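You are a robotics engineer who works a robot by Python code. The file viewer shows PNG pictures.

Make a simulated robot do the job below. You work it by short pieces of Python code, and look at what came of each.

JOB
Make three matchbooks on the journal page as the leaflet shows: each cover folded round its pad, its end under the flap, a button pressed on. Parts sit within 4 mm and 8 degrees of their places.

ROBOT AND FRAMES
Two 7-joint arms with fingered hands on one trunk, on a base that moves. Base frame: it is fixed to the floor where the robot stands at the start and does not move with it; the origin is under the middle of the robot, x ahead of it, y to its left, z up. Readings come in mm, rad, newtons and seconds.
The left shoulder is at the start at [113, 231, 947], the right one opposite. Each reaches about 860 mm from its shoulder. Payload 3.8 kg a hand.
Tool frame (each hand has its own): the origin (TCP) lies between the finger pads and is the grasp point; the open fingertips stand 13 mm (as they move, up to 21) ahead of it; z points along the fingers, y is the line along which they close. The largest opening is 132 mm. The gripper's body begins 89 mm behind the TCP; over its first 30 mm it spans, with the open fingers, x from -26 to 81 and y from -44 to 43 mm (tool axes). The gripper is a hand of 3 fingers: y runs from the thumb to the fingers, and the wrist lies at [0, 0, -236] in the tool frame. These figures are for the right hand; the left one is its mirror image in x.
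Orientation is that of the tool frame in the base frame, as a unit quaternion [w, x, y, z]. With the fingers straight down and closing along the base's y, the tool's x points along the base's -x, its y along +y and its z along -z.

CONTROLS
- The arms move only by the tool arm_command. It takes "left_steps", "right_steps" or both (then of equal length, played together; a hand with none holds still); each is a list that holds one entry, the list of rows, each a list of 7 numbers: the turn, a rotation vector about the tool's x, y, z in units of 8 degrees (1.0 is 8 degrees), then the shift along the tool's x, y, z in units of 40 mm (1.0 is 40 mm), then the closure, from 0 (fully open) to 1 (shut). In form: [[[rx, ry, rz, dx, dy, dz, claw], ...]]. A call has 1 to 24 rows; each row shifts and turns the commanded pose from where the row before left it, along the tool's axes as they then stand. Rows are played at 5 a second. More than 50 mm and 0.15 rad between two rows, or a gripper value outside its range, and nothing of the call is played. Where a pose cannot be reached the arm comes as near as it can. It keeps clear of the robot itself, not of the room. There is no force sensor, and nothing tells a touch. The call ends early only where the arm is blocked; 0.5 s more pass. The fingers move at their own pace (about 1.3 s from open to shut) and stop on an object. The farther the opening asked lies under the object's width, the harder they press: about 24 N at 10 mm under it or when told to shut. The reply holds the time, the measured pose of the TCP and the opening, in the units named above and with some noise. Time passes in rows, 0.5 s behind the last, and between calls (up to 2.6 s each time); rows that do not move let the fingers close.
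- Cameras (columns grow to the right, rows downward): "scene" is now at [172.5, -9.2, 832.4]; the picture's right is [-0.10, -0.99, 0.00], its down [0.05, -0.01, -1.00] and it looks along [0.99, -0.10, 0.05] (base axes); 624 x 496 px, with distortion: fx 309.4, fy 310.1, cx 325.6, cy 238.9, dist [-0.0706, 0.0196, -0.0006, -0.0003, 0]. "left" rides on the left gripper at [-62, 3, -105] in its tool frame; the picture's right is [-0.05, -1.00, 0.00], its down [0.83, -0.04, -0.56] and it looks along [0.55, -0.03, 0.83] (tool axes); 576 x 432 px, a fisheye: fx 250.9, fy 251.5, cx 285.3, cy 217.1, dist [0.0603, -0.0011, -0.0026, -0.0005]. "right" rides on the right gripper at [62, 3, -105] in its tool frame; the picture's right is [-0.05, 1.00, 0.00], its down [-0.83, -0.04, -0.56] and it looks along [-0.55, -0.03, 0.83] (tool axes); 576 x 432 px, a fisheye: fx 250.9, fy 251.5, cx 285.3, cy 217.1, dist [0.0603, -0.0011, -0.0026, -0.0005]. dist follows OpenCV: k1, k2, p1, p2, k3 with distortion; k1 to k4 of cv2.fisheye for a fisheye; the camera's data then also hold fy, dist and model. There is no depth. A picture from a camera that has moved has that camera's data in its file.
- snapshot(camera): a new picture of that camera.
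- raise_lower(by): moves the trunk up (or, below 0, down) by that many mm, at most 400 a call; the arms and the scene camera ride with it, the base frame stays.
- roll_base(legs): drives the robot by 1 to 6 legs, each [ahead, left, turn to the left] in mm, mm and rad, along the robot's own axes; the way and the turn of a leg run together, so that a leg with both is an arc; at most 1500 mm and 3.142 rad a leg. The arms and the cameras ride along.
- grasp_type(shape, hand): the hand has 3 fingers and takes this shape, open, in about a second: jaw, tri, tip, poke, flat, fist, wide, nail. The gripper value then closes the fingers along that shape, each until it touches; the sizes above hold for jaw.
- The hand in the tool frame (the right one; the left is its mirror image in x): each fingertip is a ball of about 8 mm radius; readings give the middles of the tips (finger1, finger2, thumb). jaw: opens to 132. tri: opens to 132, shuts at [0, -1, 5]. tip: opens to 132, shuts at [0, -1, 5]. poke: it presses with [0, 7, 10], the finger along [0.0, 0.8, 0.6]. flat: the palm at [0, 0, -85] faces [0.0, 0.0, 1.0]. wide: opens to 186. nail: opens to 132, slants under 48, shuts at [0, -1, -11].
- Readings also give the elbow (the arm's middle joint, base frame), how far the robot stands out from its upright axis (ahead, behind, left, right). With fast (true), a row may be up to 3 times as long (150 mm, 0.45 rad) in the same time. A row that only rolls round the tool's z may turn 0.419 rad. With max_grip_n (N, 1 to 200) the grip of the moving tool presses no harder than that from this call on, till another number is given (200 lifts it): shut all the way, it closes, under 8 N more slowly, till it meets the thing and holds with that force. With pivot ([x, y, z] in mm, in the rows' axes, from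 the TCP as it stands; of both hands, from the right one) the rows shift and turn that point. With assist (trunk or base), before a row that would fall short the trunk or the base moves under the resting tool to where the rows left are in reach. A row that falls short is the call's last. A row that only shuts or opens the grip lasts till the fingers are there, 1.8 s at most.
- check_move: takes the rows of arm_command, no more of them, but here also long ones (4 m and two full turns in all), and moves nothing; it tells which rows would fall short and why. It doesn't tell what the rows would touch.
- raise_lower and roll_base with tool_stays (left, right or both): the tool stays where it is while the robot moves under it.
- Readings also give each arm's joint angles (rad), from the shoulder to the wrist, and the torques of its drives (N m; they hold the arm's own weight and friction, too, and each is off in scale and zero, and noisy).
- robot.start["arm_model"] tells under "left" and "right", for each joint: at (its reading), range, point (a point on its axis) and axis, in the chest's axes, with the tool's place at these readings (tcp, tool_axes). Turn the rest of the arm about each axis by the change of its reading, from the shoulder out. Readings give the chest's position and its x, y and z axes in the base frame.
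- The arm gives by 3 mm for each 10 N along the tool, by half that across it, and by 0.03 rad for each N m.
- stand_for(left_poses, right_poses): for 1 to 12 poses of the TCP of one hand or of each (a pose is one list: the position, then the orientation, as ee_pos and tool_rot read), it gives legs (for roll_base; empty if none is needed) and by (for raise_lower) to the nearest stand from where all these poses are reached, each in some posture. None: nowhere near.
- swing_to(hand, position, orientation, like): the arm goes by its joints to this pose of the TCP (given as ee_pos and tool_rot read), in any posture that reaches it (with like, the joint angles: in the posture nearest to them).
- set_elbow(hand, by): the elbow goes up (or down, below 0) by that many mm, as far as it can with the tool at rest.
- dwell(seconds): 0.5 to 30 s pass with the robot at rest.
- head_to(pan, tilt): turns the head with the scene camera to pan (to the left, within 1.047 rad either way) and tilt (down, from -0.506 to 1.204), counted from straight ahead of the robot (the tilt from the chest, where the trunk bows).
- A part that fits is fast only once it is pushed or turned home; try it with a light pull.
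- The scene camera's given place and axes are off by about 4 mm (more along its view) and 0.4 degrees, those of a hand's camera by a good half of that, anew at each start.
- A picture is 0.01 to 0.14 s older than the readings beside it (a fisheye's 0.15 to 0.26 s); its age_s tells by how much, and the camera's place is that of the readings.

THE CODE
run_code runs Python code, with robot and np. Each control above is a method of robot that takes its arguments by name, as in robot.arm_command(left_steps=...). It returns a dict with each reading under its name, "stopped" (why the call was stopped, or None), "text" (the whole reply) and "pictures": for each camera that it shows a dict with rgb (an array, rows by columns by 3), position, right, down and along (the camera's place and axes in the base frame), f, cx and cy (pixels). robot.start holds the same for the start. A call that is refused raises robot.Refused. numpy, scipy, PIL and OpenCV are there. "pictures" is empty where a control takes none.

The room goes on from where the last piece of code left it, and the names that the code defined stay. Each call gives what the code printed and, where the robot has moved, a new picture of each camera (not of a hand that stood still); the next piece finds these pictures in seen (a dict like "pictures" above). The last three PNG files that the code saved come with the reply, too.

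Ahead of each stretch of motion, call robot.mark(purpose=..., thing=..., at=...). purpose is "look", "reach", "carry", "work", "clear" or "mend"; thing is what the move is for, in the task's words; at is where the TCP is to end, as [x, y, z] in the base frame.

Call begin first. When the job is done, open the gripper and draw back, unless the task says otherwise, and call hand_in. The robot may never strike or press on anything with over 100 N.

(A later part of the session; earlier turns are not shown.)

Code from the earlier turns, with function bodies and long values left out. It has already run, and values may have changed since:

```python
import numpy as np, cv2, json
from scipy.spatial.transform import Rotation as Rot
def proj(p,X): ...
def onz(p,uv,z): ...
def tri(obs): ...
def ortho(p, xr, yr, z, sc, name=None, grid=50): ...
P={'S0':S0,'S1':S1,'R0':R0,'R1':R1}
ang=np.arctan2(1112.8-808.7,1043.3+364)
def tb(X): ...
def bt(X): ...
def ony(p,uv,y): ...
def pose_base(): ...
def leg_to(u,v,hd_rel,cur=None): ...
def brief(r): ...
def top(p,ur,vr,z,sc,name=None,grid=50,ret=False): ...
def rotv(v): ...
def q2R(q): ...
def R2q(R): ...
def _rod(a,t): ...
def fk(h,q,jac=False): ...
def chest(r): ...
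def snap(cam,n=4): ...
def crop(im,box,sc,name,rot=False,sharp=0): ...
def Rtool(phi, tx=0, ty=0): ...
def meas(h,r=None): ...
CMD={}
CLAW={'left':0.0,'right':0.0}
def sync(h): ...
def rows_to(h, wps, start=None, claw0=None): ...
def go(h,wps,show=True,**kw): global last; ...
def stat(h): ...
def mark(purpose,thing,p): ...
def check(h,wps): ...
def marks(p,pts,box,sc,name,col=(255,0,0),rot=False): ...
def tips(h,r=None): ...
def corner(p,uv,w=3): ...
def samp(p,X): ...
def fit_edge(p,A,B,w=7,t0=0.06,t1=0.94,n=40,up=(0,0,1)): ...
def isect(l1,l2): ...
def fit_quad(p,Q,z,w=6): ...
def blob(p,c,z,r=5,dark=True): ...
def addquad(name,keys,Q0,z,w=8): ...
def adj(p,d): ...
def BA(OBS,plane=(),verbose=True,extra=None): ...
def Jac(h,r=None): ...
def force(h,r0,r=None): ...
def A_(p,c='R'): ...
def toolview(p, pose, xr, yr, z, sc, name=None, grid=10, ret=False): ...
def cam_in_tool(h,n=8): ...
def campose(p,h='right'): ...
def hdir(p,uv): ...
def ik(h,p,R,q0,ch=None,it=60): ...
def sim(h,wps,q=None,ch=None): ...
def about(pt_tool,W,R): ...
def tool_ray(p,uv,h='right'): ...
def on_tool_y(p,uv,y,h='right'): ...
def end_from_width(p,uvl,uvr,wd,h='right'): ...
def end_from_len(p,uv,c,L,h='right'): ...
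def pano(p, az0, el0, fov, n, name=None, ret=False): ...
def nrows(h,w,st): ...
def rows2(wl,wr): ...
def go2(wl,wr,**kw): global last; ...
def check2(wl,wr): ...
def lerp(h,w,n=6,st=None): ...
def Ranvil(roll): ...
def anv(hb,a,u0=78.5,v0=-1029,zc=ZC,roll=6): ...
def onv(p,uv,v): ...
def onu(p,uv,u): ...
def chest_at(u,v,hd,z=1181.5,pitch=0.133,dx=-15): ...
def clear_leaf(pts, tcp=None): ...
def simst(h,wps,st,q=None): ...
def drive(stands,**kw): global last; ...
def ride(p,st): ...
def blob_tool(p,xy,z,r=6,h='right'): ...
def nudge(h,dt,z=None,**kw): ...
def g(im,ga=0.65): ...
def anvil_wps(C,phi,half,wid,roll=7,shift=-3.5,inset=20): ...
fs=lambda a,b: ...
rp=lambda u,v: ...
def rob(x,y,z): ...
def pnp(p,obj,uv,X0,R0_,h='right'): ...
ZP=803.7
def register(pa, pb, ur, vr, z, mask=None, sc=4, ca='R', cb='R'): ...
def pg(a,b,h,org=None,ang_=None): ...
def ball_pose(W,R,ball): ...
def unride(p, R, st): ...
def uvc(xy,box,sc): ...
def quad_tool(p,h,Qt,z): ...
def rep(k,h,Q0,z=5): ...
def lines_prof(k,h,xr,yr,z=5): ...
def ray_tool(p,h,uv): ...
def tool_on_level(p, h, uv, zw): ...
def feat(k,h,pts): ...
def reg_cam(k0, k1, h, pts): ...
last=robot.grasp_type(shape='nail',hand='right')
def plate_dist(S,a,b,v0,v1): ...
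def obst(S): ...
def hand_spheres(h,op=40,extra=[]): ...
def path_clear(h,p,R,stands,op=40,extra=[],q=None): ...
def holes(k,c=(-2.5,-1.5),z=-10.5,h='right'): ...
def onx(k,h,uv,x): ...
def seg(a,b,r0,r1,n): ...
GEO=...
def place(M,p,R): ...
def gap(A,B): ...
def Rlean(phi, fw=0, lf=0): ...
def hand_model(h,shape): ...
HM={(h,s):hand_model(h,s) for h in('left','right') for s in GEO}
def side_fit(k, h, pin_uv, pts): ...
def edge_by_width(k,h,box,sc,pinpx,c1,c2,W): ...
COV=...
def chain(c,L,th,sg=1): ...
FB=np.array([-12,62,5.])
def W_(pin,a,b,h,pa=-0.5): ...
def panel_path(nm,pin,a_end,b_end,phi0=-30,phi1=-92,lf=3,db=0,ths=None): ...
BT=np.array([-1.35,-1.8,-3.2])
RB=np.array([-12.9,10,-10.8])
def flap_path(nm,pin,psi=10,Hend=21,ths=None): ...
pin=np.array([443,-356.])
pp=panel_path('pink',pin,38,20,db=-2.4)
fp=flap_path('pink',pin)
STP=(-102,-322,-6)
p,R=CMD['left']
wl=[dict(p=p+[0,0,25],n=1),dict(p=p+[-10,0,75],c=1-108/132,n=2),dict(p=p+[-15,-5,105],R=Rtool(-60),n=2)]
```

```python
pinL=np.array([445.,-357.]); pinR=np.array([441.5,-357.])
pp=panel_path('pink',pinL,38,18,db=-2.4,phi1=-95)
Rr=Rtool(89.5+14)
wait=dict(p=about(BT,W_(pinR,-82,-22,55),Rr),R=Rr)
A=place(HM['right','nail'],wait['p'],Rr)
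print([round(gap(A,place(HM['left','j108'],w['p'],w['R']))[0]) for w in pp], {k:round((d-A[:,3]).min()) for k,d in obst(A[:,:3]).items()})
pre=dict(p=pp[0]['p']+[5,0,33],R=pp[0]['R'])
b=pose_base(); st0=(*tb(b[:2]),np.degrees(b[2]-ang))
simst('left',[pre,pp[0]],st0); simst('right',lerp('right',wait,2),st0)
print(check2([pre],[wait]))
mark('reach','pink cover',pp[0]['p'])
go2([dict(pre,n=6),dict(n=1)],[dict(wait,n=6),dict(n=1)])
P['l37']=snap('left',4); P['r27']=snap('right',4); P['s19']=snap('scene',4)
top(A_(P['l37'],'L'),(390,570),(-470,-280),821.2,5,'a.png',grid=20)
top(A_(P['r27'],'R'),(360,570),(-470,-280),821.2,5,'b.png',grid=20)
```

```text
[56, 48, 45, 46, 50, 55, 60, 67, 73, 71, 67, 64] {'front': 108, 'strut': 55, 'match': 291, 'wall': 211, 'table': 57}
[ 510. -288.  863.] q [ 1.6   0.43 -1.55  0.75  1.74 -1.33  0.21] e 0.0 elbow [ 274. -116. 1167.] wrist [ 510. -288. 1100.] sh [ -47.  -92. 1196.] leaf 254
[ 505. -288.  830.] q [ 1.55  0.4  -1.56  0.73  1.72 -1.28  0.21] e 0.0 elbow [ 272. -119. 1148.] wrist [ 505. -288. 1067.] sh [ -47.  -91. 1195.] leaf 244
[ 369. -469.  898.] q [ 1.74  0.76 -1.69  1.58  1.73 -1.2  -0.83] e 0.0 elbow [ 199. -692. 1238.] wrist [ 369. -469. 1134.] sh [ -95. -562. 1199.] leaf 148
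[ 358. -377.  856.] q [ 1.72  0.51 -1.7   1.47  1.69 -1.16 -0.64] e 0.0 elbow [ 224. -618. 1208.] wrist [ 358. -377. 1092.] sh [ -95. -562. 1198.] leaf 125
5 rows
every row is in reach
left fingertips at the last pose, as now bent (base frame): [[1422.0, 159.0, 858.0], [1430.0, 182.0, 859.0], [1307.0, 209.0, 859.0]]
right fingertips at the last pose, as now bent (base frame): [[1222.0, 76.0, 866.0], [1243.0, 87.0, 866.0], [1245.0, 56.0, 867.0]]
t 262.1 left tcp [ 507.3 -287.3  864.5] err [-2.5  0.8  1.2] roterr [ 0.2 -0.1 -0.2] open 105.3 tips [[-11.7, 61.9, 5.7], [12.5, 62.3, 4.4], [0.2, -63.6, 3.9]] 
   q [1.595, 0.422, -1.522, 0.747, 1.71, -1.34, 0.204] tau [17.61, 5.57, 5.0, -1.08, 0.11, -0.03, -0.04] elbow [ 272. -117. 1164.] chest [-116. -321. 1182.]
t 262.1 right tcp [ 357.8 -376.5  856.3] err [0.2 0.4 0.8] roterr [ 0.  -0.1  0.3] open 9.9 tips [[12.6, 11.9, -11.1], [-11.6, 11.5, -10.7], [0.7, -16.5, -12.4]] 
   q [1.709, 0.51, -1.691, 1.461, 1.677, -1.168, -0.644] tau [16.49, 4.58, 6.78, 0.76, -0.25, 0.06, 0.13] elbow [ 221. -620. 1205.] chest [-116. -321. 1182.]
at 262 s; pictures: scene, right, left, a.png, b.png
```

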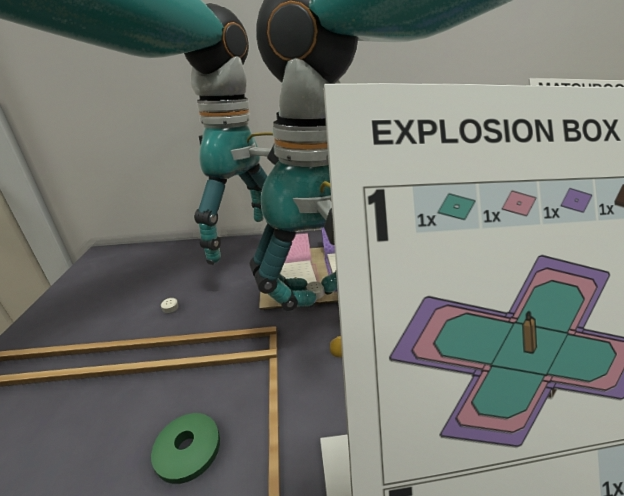

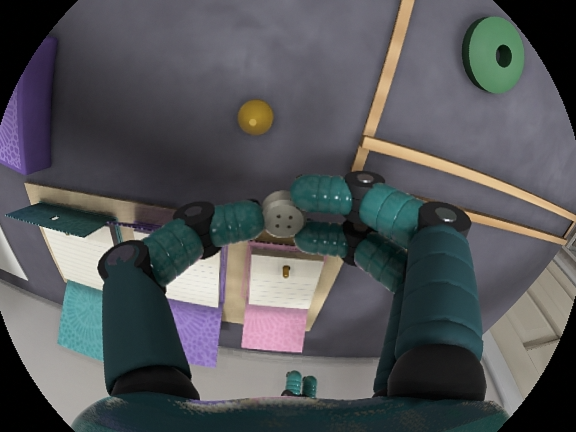

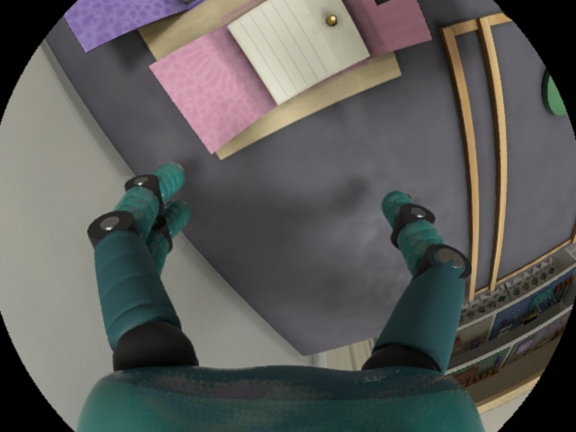

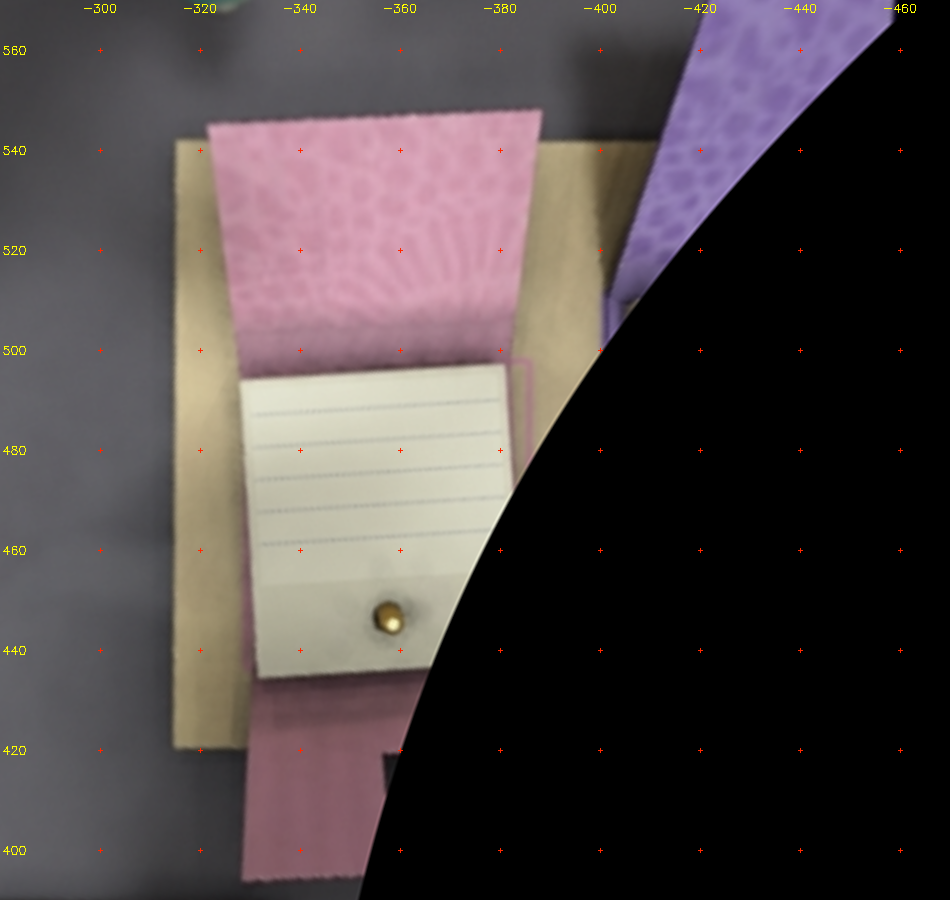

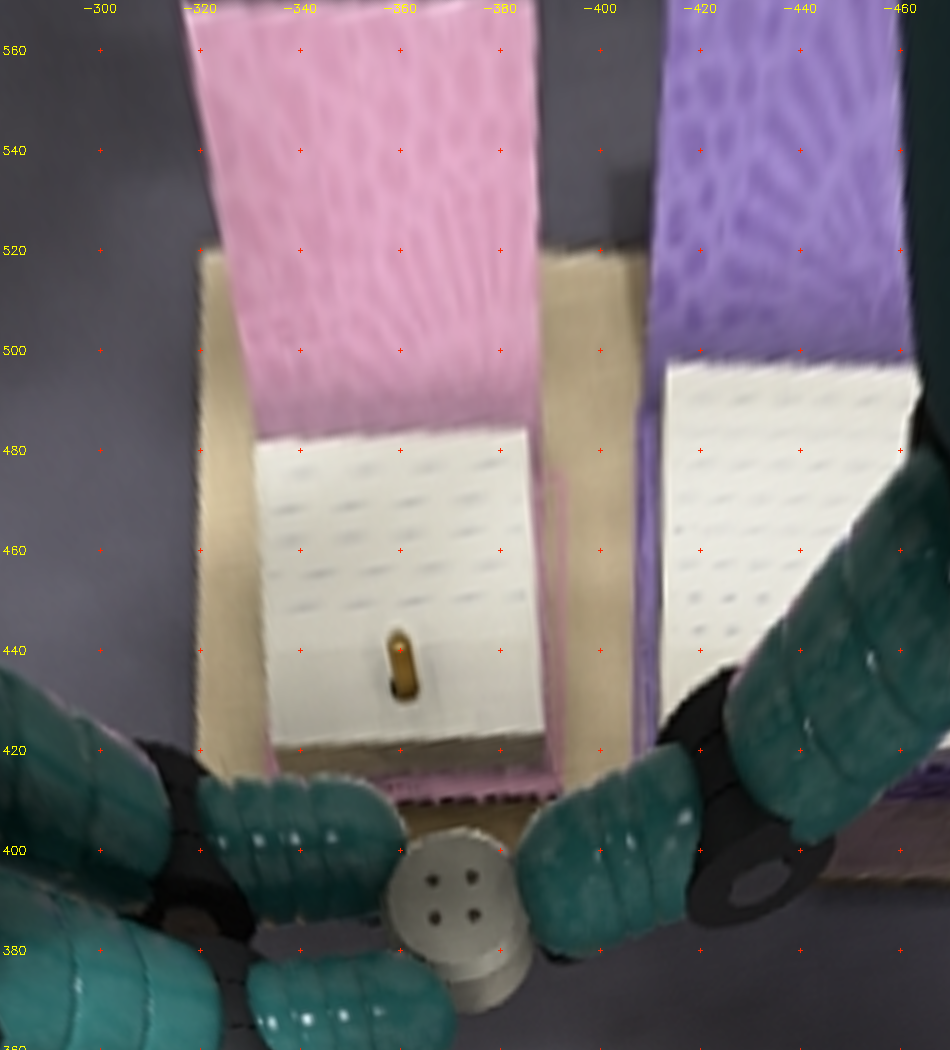

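```python
def rel(k,h,X,bias=(0,0,0)):
    P0,R0_=campose(P[k],h); p,R=CMD[h]; return p+R@(R0_.T@(np.array(X)-P0)+np.array(bias))
print(campose(P['l37'],'left')[0],CMD['left'][0],rel('l37','left',[445.5,-358.5,821.2],(0,2,0)))
print(campose(P['r27'],'right')[0],CMD['right'][0],rel('r27','right',[441.7,-359.7,821.2],(0,1.3,0)))
pinL=rel('l37','left',[445.5,-358.5,821.2],(0,2,0))[:2]; pinR=rel('r27','right',[441.7,-359.7,821.2],(0,1.3,0))[:2]
pp=panel_path('pink',pinL,38,18,db=-2.4,phi1=-95); fp=flap_path('pink',pinR,14)
def long_rows(h,wps):
    p,R=CMD[h]; rows=[]
    for w in wps:
        rows.append([float(x) for x in list(Rot.from_matrix(R.T@w['R']).as_rotvec()/np.radians(8))+list(R.T@(w['p']-p)/40)+[CLAW[h]]]); p,R=w['p'],w['R']
    return rows
dn=lambda w,d:dict(p=w['p']-[0,0,d],R=w['R'])
print(robot.check_move(left_steps=[long_rows('left',[pp[0],pp[4],dn(pp[-1],2.5),dn(pp[-1],2.5),dn(pp[-1],2.5)])],right_steps=[long_rows('right',[wait,wait,fp[0],fp[-1],dn(fp[-1],10)])])['text'])
print([w['ball'] for w in pp])
```

```text
[ 511.638 -289.981  863.265] [ 509.713 -288.161  863.252] [ 445.567 -358.068  821.413]
[ 355.515 -375.374  856.247] [ 357.578 -376.848  855.5  ] [ 443.39  -360.05   820.219]
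every row is in reach
left fingertips at the last pose, as now bent (base frame): [[1352.0, 134.0, 821.0], [1376.0, 137.0, 821.0], [1349.0, 259.0, 816.0]]
right fingertips at the last pose, as now bent (base frame): [[1300.0, 111.0, 822.0], [1322.0, 123.0, 822.0], [1323.0, 92.0, 823.0]]
[(np.float64(107.2), np.float64(28.4), np.float64(21.6)), (np.float64(100.0), np.float64(27.2), np.float64(27.6)), (np.float64(91.5), np.float64(26.1), np.float64(28.2)), (np.float64(82.0), np.float64(25.0), np.float64(25.4)), (np.float64(71.9), np.float64(23.8), np.float64(20.9)), (np.float64(67.1), np.float64(22.8), np.float64(24.2)), (np.float64(61.9), np.float64(21.6), np.float64(26.3)), (np.float64(56.2), np.float64(20.2), np.float64(27.2)), (np.float64(50.4), np.float64(19.1), np.float64(26.7)), (np.float64(44.8), np.float64(18.4), np.float64(24.7)), (np.float64(40.5), np.float64(18.0), np.float64(22.1)), (np.float64(38.0), np.float64(18.0), np.float64(19.8))]
at 262 s; pictures: scene
```

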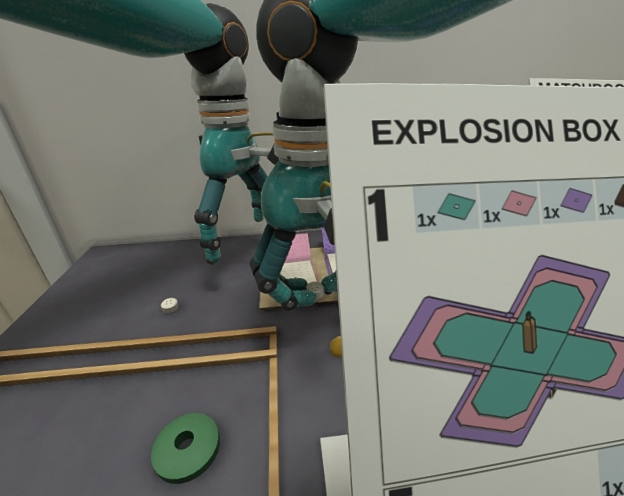

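```python
mark('work','fold pink end panel',pp[4]['p'])
go('left',[dict(p=pp[0]['p']+[4.5,0,12],R=pp[0]['R'],n=1),dict(p=pp[0]['p']+[4,0,0],R=pp[0]['R'],n=1)]+[dict(p=w['p'],R=w['R']) for w in pp[:5]]+[dict(n=1)])
P['l38']=snap('left',4); P['r28']=snap('right',4)
top(A_(P['l38'],'L'),(390,570),(-470,-280),812,5,'a.png',grid=20)
crop(g(P['r28']['rgb']),(210,230,370,400),5,'b.png',rot=True)
```

```text
t 264.7 left tcp [ 498.5 -274.3  829. ] err [-1.2  0.  -0.6] roterr [-0.2 -0.3 -0.2] open 105.4 tips [[-11.7, 61.9, 5.7], [12.5, 62.3, 4.4], [0.2, -63.6, 3.9]] 
   q [1.532, 0.459, -1.529, 0.82, 1.674, -1.278, -0.335] tau [17.42, 4.81, 4.8, -0.91, 0.03, 0.05, -0.04] elbow [ 270.  -99. 1146.] chest [-116. -321. 1182.]
at 265 s; pictures: scene, left, a.png, b.png
```

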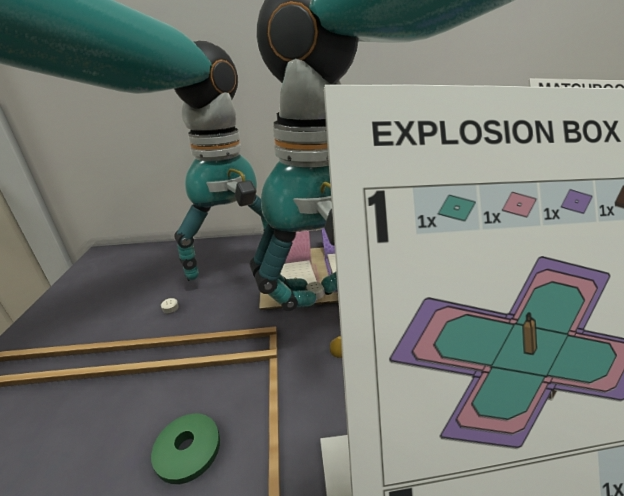

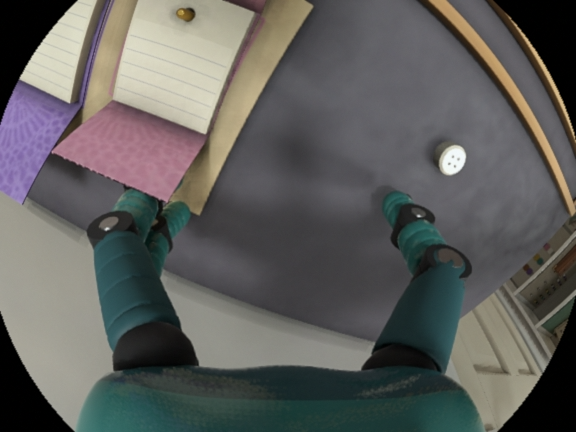

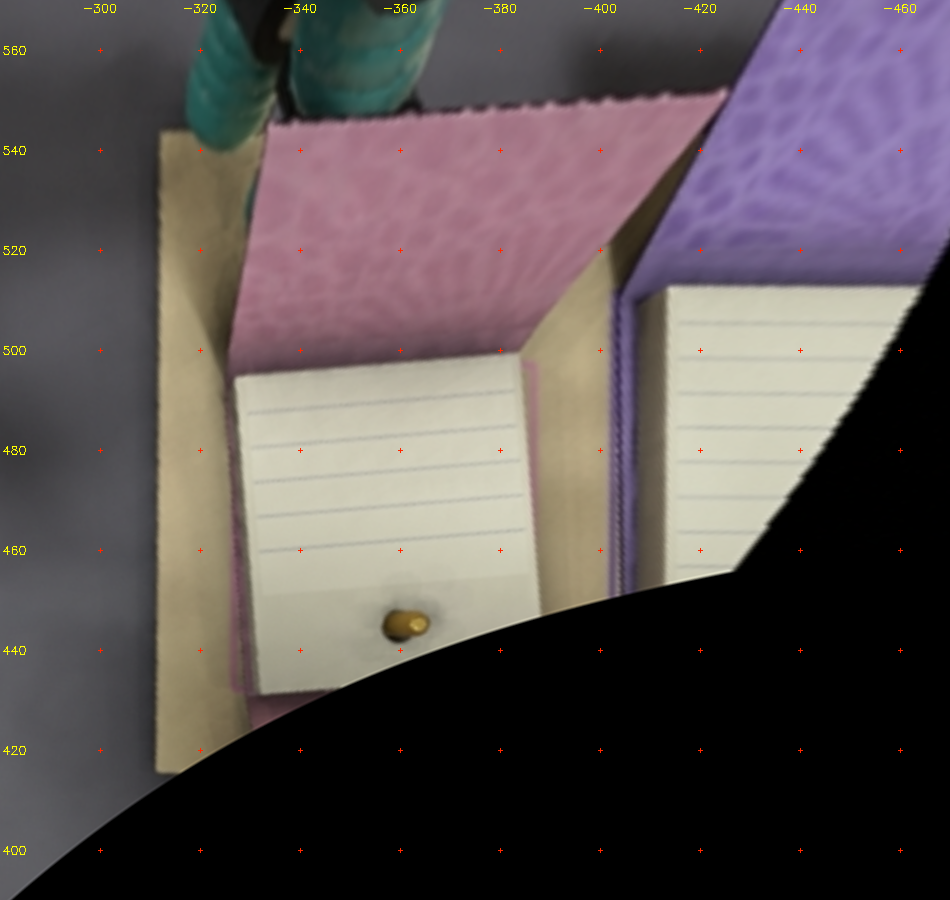

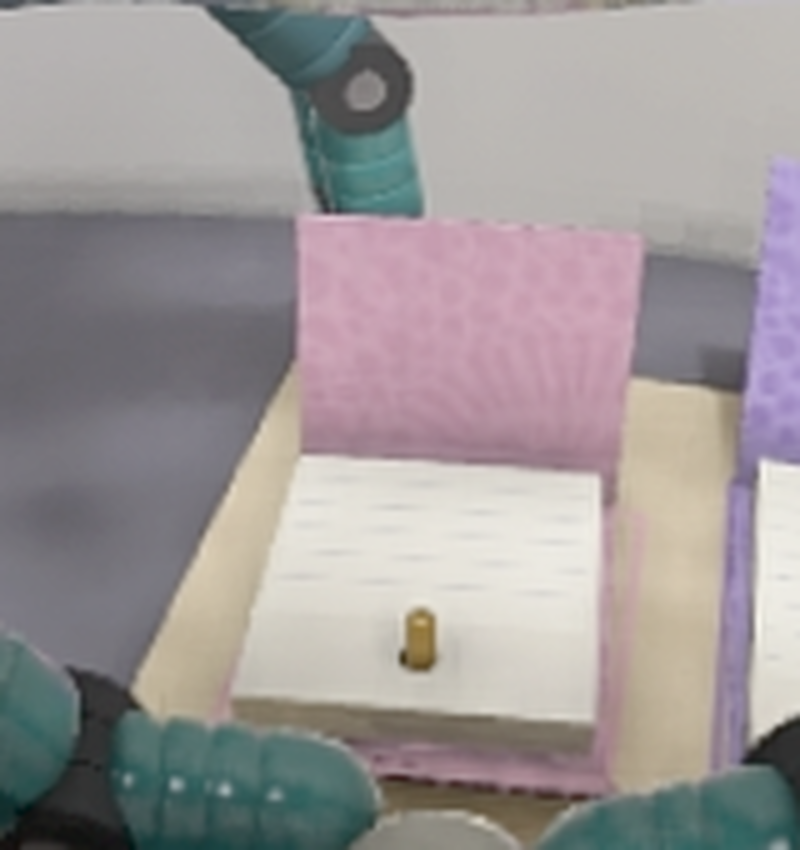

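```python
pp2=panel_path('pink',pinL,38,16.8,db=-3.6,phi1=-95)
mark('work','fold pink end panel',pp2[-1]['p'])
r_freeL=last
go('left',[dict(p=w['p'],R=w['R']) for w in pp2[5:]]+[dict(n=1)])
print(force('left',r_freeL),tips('left')-np.r_[pinL,ZP])
P['l39']=snap('left',4); P['r29']=snap('right',4)
top(A_(P['l39'],'L'),(390,570),(-470,-280),815,5,'a.png',grid=20)
crop(g(P['r29']['rgb']),(220,230,360,370),6,'b.png',rot=True)
```

```text
t 266.5 left tcp [ 500.  -279.8  825.8] err [-1.1  0.9  0.5] roterr [-0.1 -0.1  0. ] open 106.7 tips [[-12.2, 61.7, 4.9], [12.5, 62.3, 4.4], [0.2, -63.6, 3.9]] 
   q [1.515, 0.456, -1.51, 0.799, 1.698, -1.248, -0.93] tau [16.1, 4.32, 5.01, -0.08, 0.55, -0.35, -0.21] elbow [ 268.  -96. 1141.] chest [-116. -320. 1182.]
[2.755 0.491 0.11 ] [[ 36.919  17.664  20.489]
 [ 61.473  14.959  21.183]
 [ 60.131 141.288  14.742]]
at 267 s; pictures: scene, left, a.png, b.png
```

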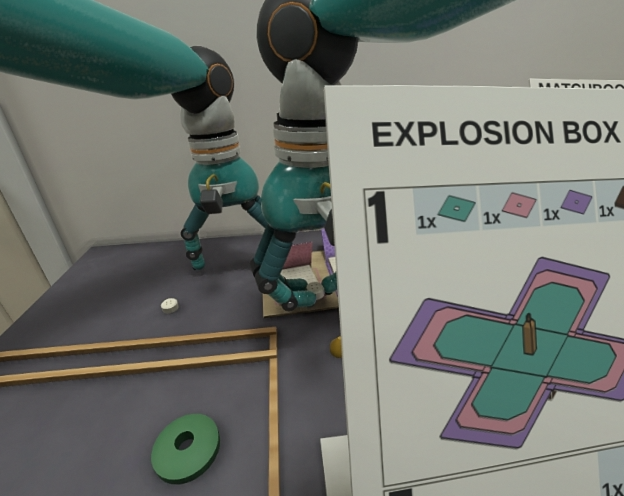

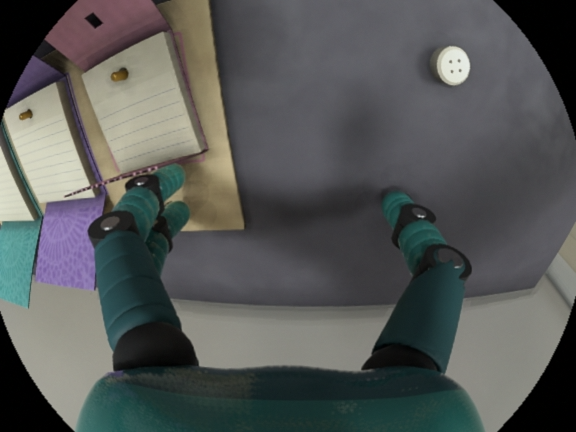

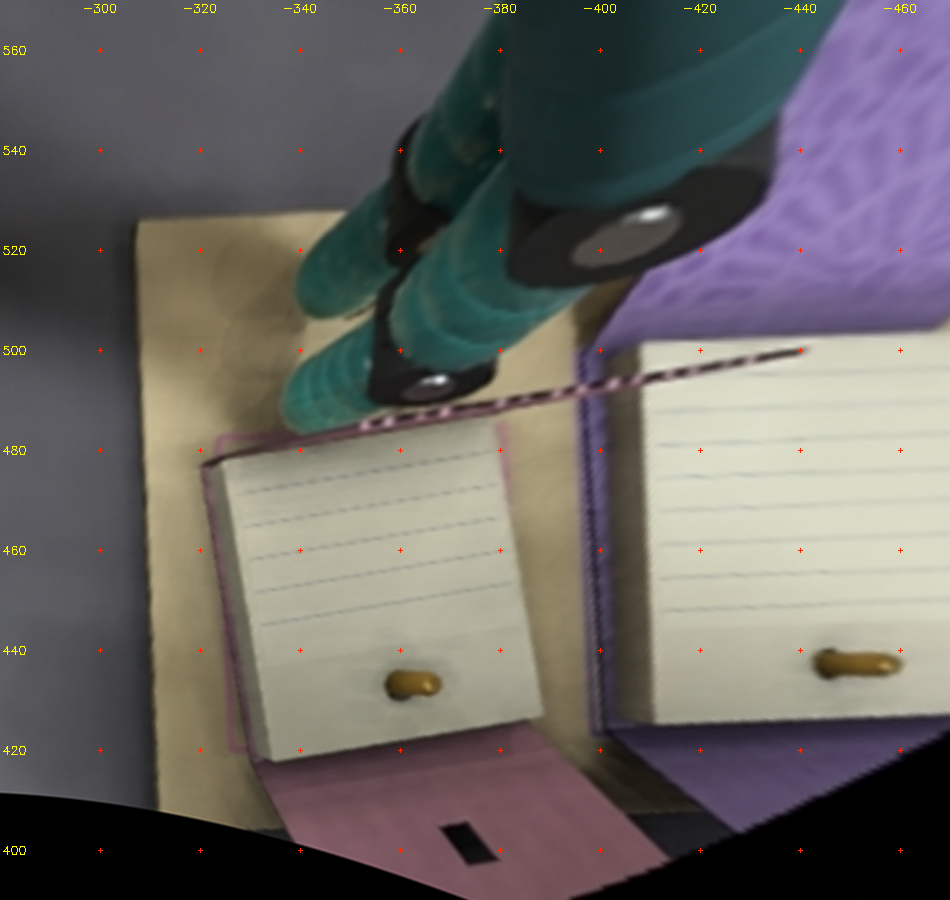

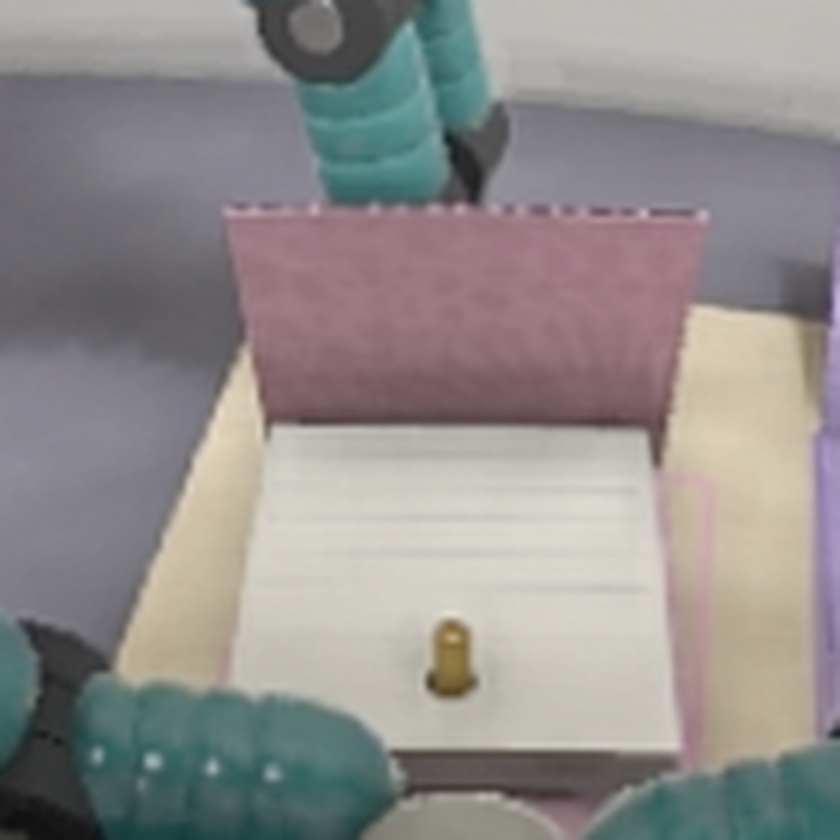

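```python
P['l39']=snap('left',10); P['r29']=snap('right',8)
crop(g(P['l39']['rgb'],0.6),(130,120,230,210),11,'a.png')
crop(g(P['l38']['rgb'],0.6),(130,90,250,230),7,'b.png')
pc=A_(P['l39'],'L'); print(tb(pc['position']))
top(A_(P['r29'],'R'),(370,570),(-640,-280),ZP,3,'c.png',grid=20)
```

```text
[ 439.987 -274.324  930.612]
at 267 s; pictures: a.png, b.png, c.png
```

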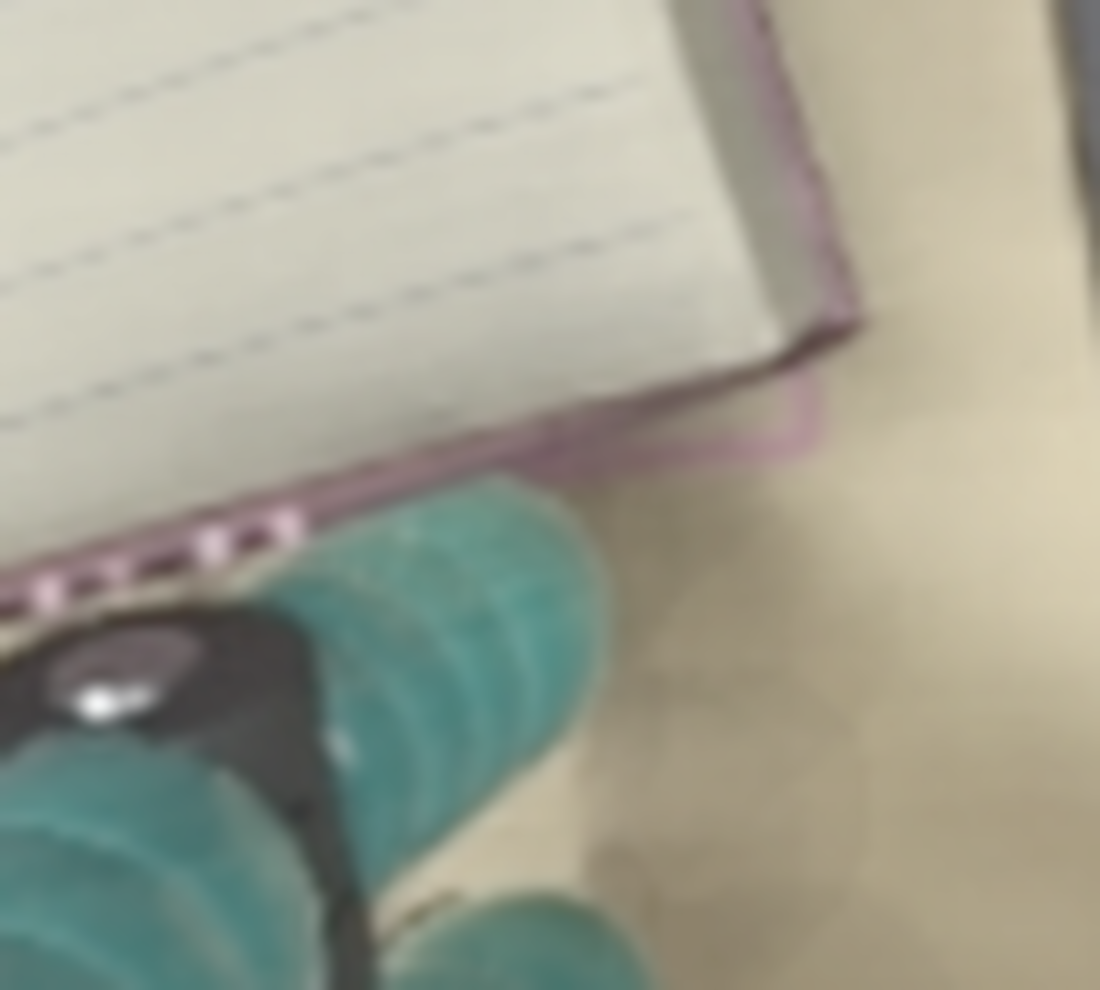

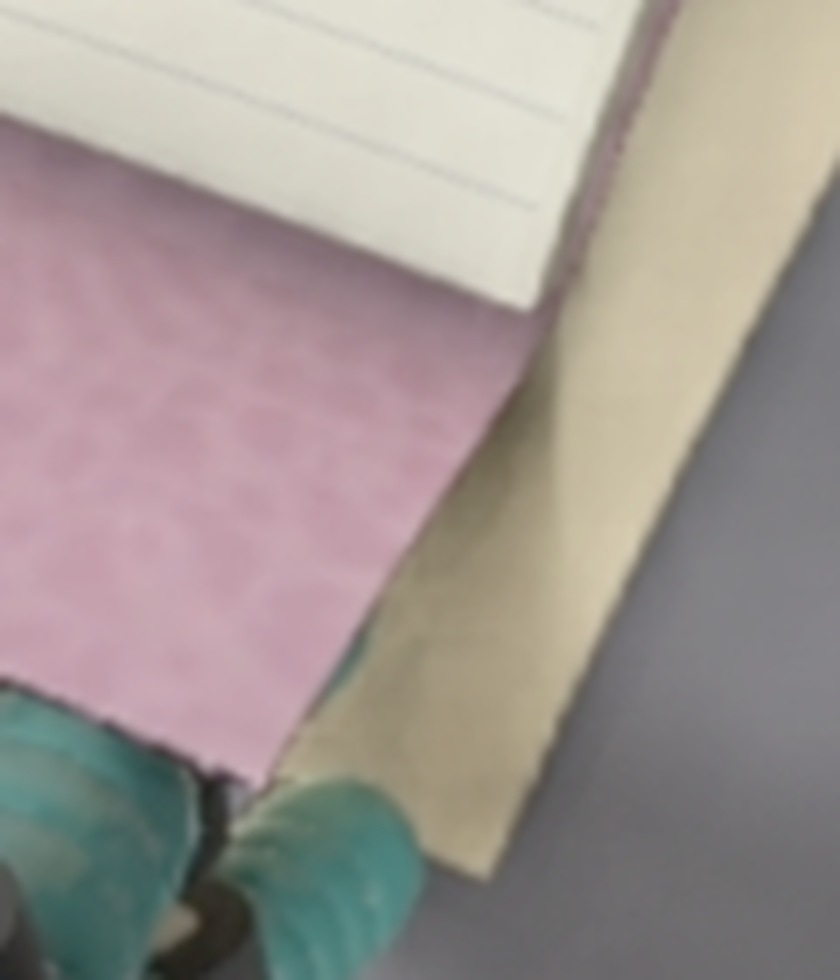

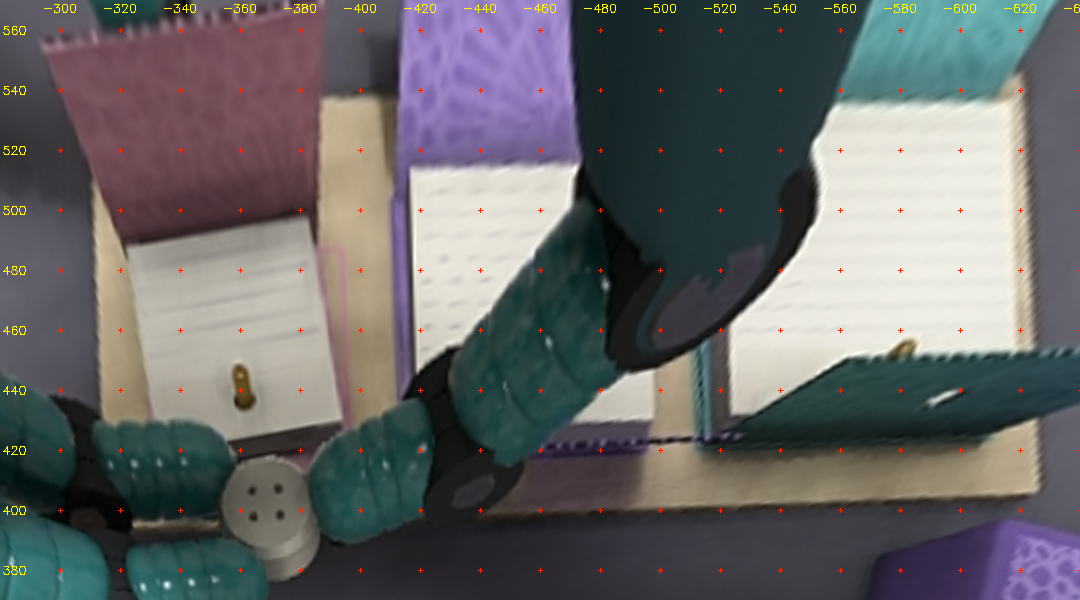

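```python
pinL=rel('l39','left',tb(onz(A_(P['l39'],'L'),np.array([115.5,76.5]),821.2)),(0,2,0))[:2]; print(pinL)
def ballwp(pin,a,b,h,psi,R,FB): return dict(p=about(FB,W_(pin,a,b,h,psi),R),R=R)
FB126=np.array([-12,71,5.])
pts=[(63,25,9,-92,.5),(70,35,9,-88,1),(67,43,8.5,-88,1),(59,44,7.3,-88,1),(51.6,43,5.8,-89,1),(44,41,4.2,-90,1),(38,37.5,2.8,-91,1),(36,31,2,-92,1)]
wps=[]
for a,h,psi,phi,f in pts:
    w=ballwp(pinL,a,11,h,psi,Rlean(phi,0,3),FB+(FB126-FB)*f); w['c']=1-(108+18*f)/132; wps.append(w)
print(check('left',wps))
mark('mend','fold pink end panel',wps[-1]['p'])
go('left',wps+[dict(n=1)])
P['l40']=snap('left',6); P['r30']=snap('right',4)
top(A_(P['l40'],'L'),(390,570),(-470,-280),812,5,'a.png',grid=20)
crop(g(P['r30']['rgb']),(220,230,360,370),6,'b.png',rot=True)
```

```text
[ 430.803 -358.058]
every row is in reach
left fingertips at the last pose, as now bent (base frame): [[1335.0, 134.0, 834.0], [1359.0, 138.0, 834.0], [1325.0, 258.0, 829.0]]
t 268.5 left tcp [ 479.6 -274.3  835.6] err [-1.3  0.8 -0.4] roterr [-0.2 -0.1 -0.2] open 125.2 tips [[-12.3, 71.3, 5.3], [12.1, 71.1, 4.9], [0.1, -71.7, 4.0]] 
   q [1.515, 0.559, -1.501, 1.011, 1.663, -1.246, -0.768] tau [16.77, 4.77, 6.19, -0.59, 0.13, 0.05, -0.16] elbow [ 269.  -66. 1152.] chest [-116. -321. 1182.]
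at 269 s; pictures: scene, left, a.png, b.png
```

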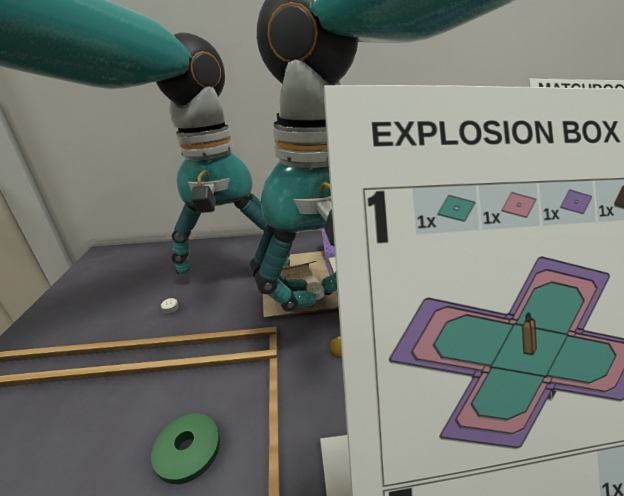

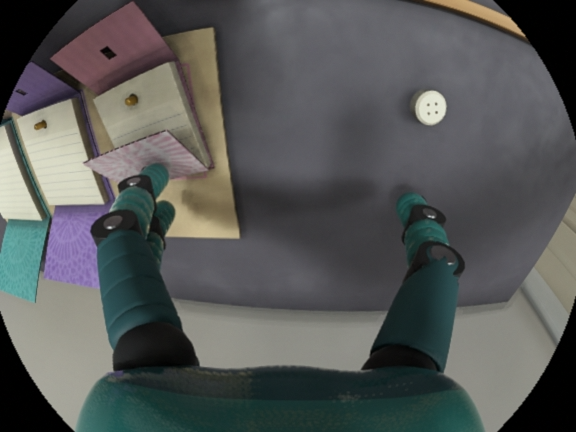

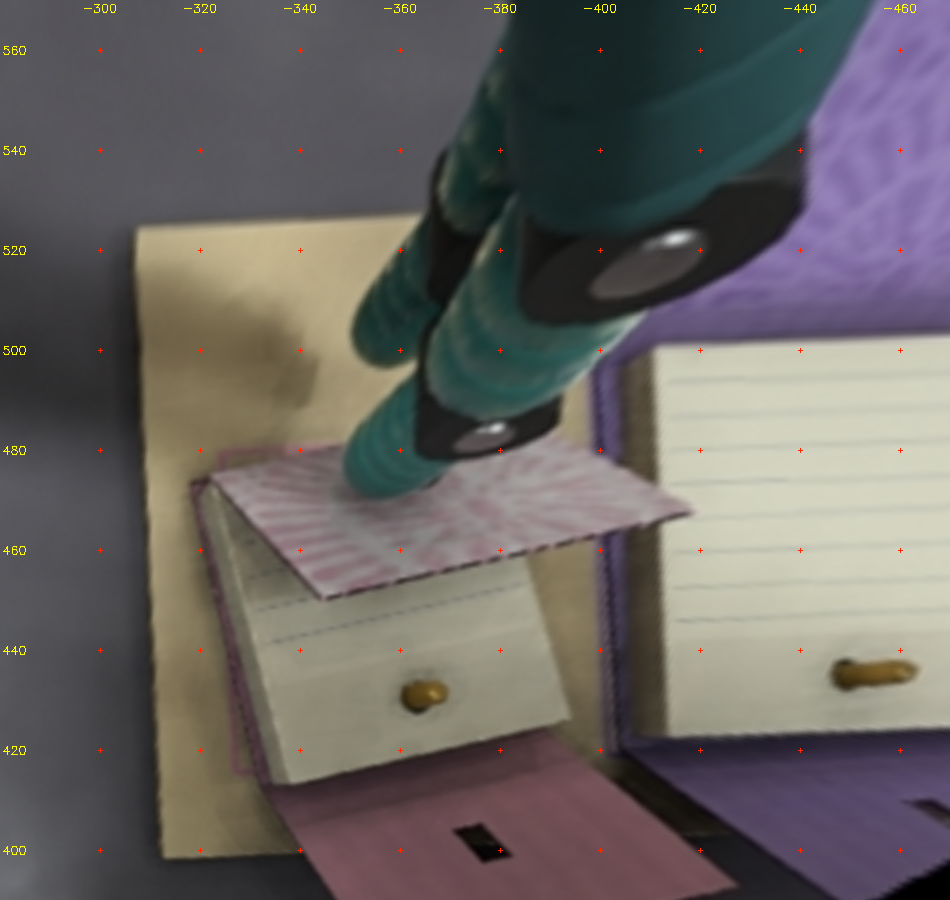

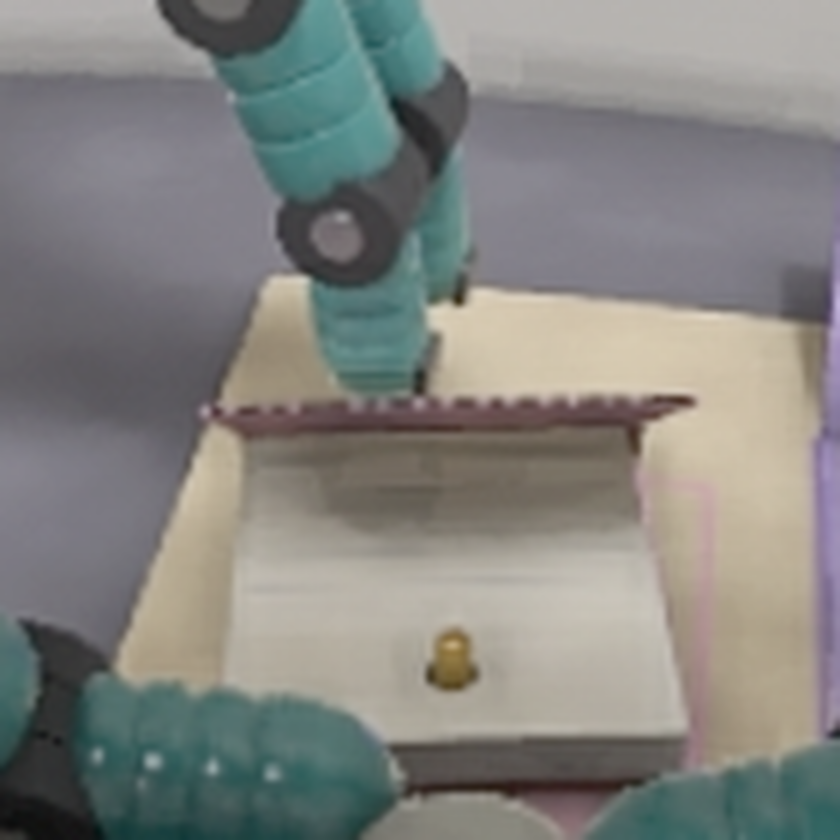

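```python
p,R=CMD['left']
go('left',[dict(p=p+[0.7,-3.5,0],n=1),dict(p=p+[1.2,-7,0],n=1),dict(n=1)])
P['l41']=snap('left',6); P['r31']=snap('right',4)
top(A_(P['l41'],'L'),(390,570),(-470,-280),812,5,'a.png',grid=20)
crop(g(P['r31']['rgb']),(220,230,360,370),6,'b.png',rot=True)
```

```text
t 269.5 left tcp [ 482.  -282.6  836. ] err [-0.1 -0.5 -0. ] roterr [-0.1 -0.1 -0.1] open 125.6 tips [[-12.3, 71.3, 5.3], [12.1, 71.1, 4.9], [0.1, -71.7, 4.0]] 
   q [1.518, 0.534, -1.497, 0.981, 1.663, -1.253, -0.771] tau [17.1, 4.92, 5.68, 0.07, 0.14, 0.07, -0.08] elbow [ 269.  -74. 1152.] chest [-116. -321. 1182.]
at 270 s; pictures: scene, left, a.png, b.png
```

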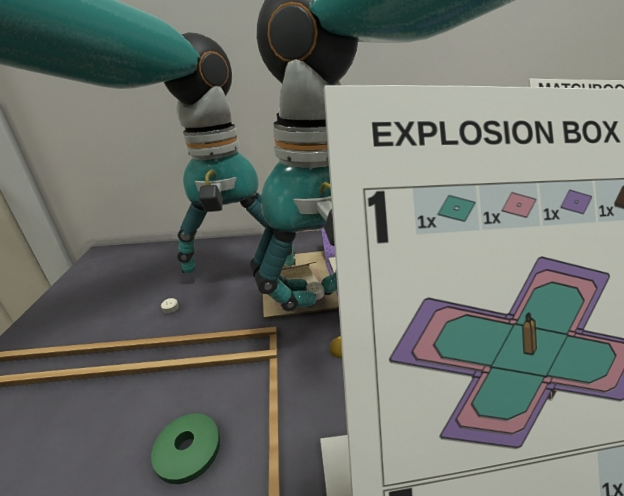

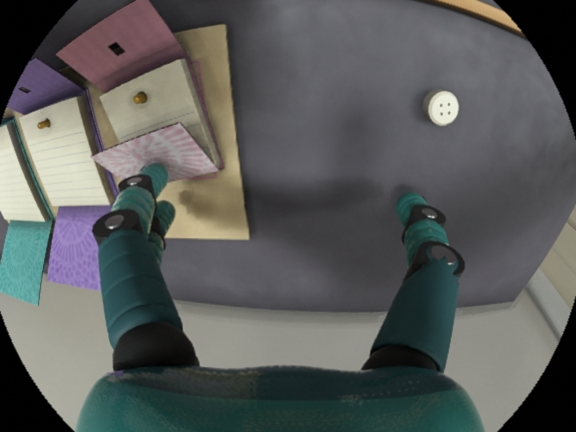

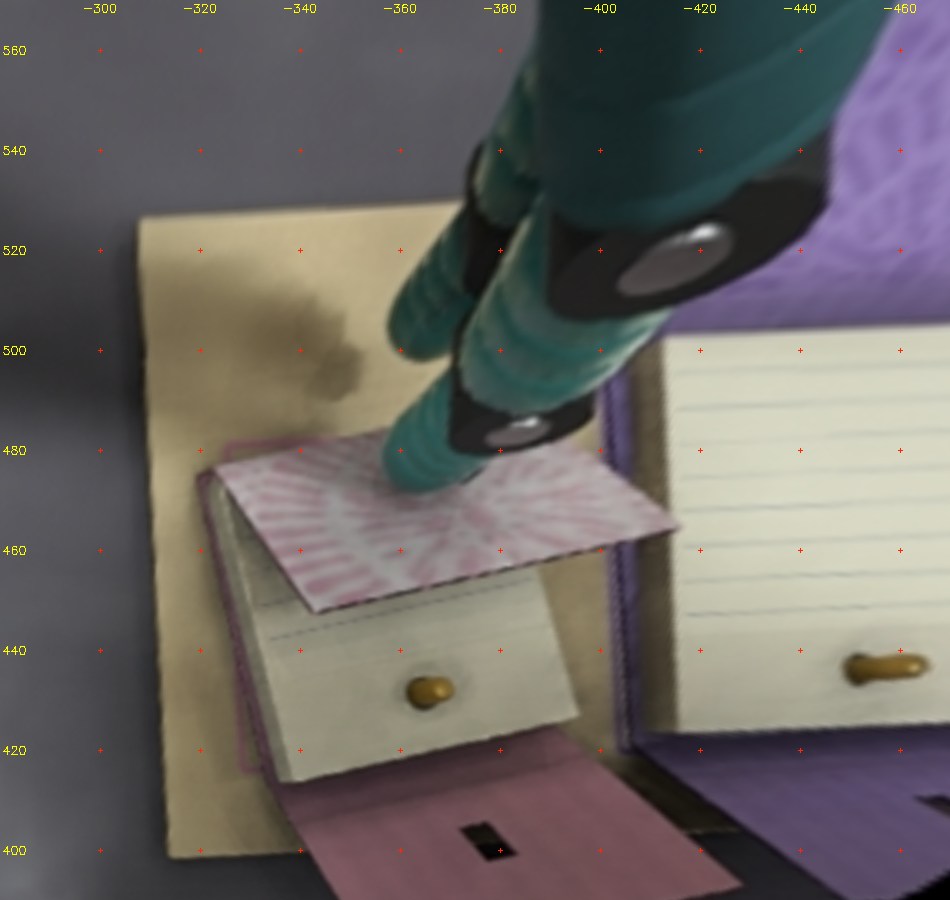

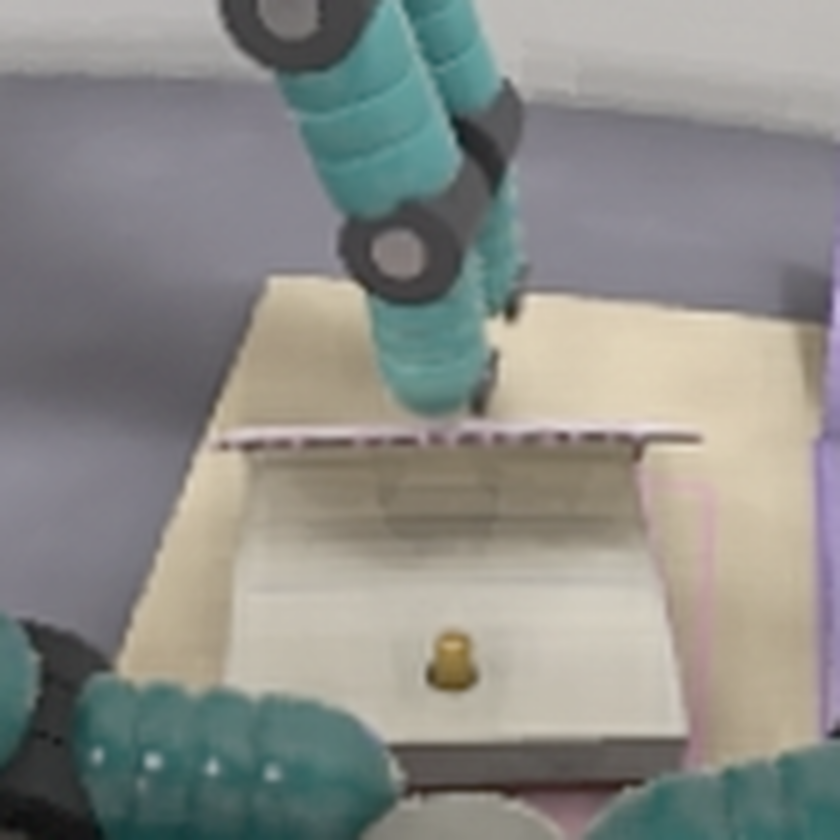

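```python
pinL=rel('l41','left',tb(onz(A_(P['l41'],'L'),np.array([136.5,98.5]),821.2)),(0,2,0))[:2]; print(pinL)
crop(g(P['l41']['rgb']),(110,75,170,125),14,'a.png')
FBo=np.array([-12,74,5.])
for psi in(14,22):
    Rr=Rtool(92.5+psi)
    for phi,lf,be in((-90,3,0),(-97,3,0),(-97,3,4),(-105,3,2),(-97,4,2)):
        R=Rlean(phi,0,lf); B=place(HM['left','open'],about(FBo,W_(pinL,37,be,17,2.5),R),R)
        print(psi,phi,lf,be,[(round(d),int(i),int(j)) for d,i,j in [gap(place(HM['right','nail'],about(BT,W_(pinL,a,0,H,2.5),Rr),Rr),B) for a,H in((-15,25),(0,21),(0,11.5))]],'lowest',(B[:,2]-B[:,3]).min().round(1))
```

```text
[ 429.123 -360.712]
14 -90 3 0 [(10, 64, 70), (10, 64, 70), (11, 65, 70)] lowest 804.4
14 -97 3 0 [(17, 64, 70), (12, 73, 65), (12, 73, 65)] lowest 804.5
14 -97 3 4 [(21, 64, 70), (14, 20, 36), (15, 73, 65)] lowest 804.5
14 -105 3 2 [(25, 73, 65), (14, 73, 65), (15, 73, 65)] lowest 804.8
14 -97 4 2 [(21, 64, 70), (14, 20, 36), (16, 73, 65)] lowest 802.0
22 -90 3 0 [(11, 64, 70), (8, 73, 65), (8, 73, 65)] lowest 804.4
22 -97 3 0 [(18, 64, 70), (9, 73, 65), (9, 73, 65)] lowest 804.5
22 -97 3 4 [(22, 73, 65), (13, 73, 65), (13, 73, 65)] lowest 804.5
22 -105 3 2 [(23, 73, 65), (12, 73, 65), (12, 73, 65)] lowest 804.8
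22 -97 4 2 [(22, 73, 65), (13, 73, 65), (13, 73, 65)] lowest 802.0
at 270 s; pictures: a.png
```

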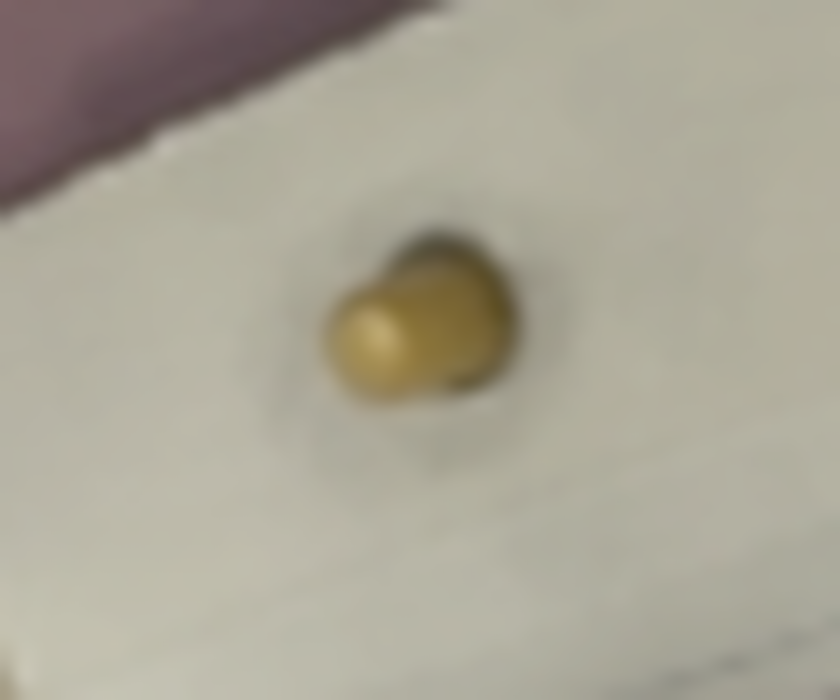

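```python
P['l42']=snap('left',6); P['r32']=snap('right',6); P['s20']=snap('scene',6)
crop(g(P['l42']['rgb']),(0,0,576,432),2,'a.png')
crop(g(P['r32']['rgb']),(0,0,576,432),2,'b.png')
crop(g(P['s20']['rgb']),(0,0,624,496),2,'c.png')
```

```text
at 270 s; pictures: a.png, b.png, c.png
```

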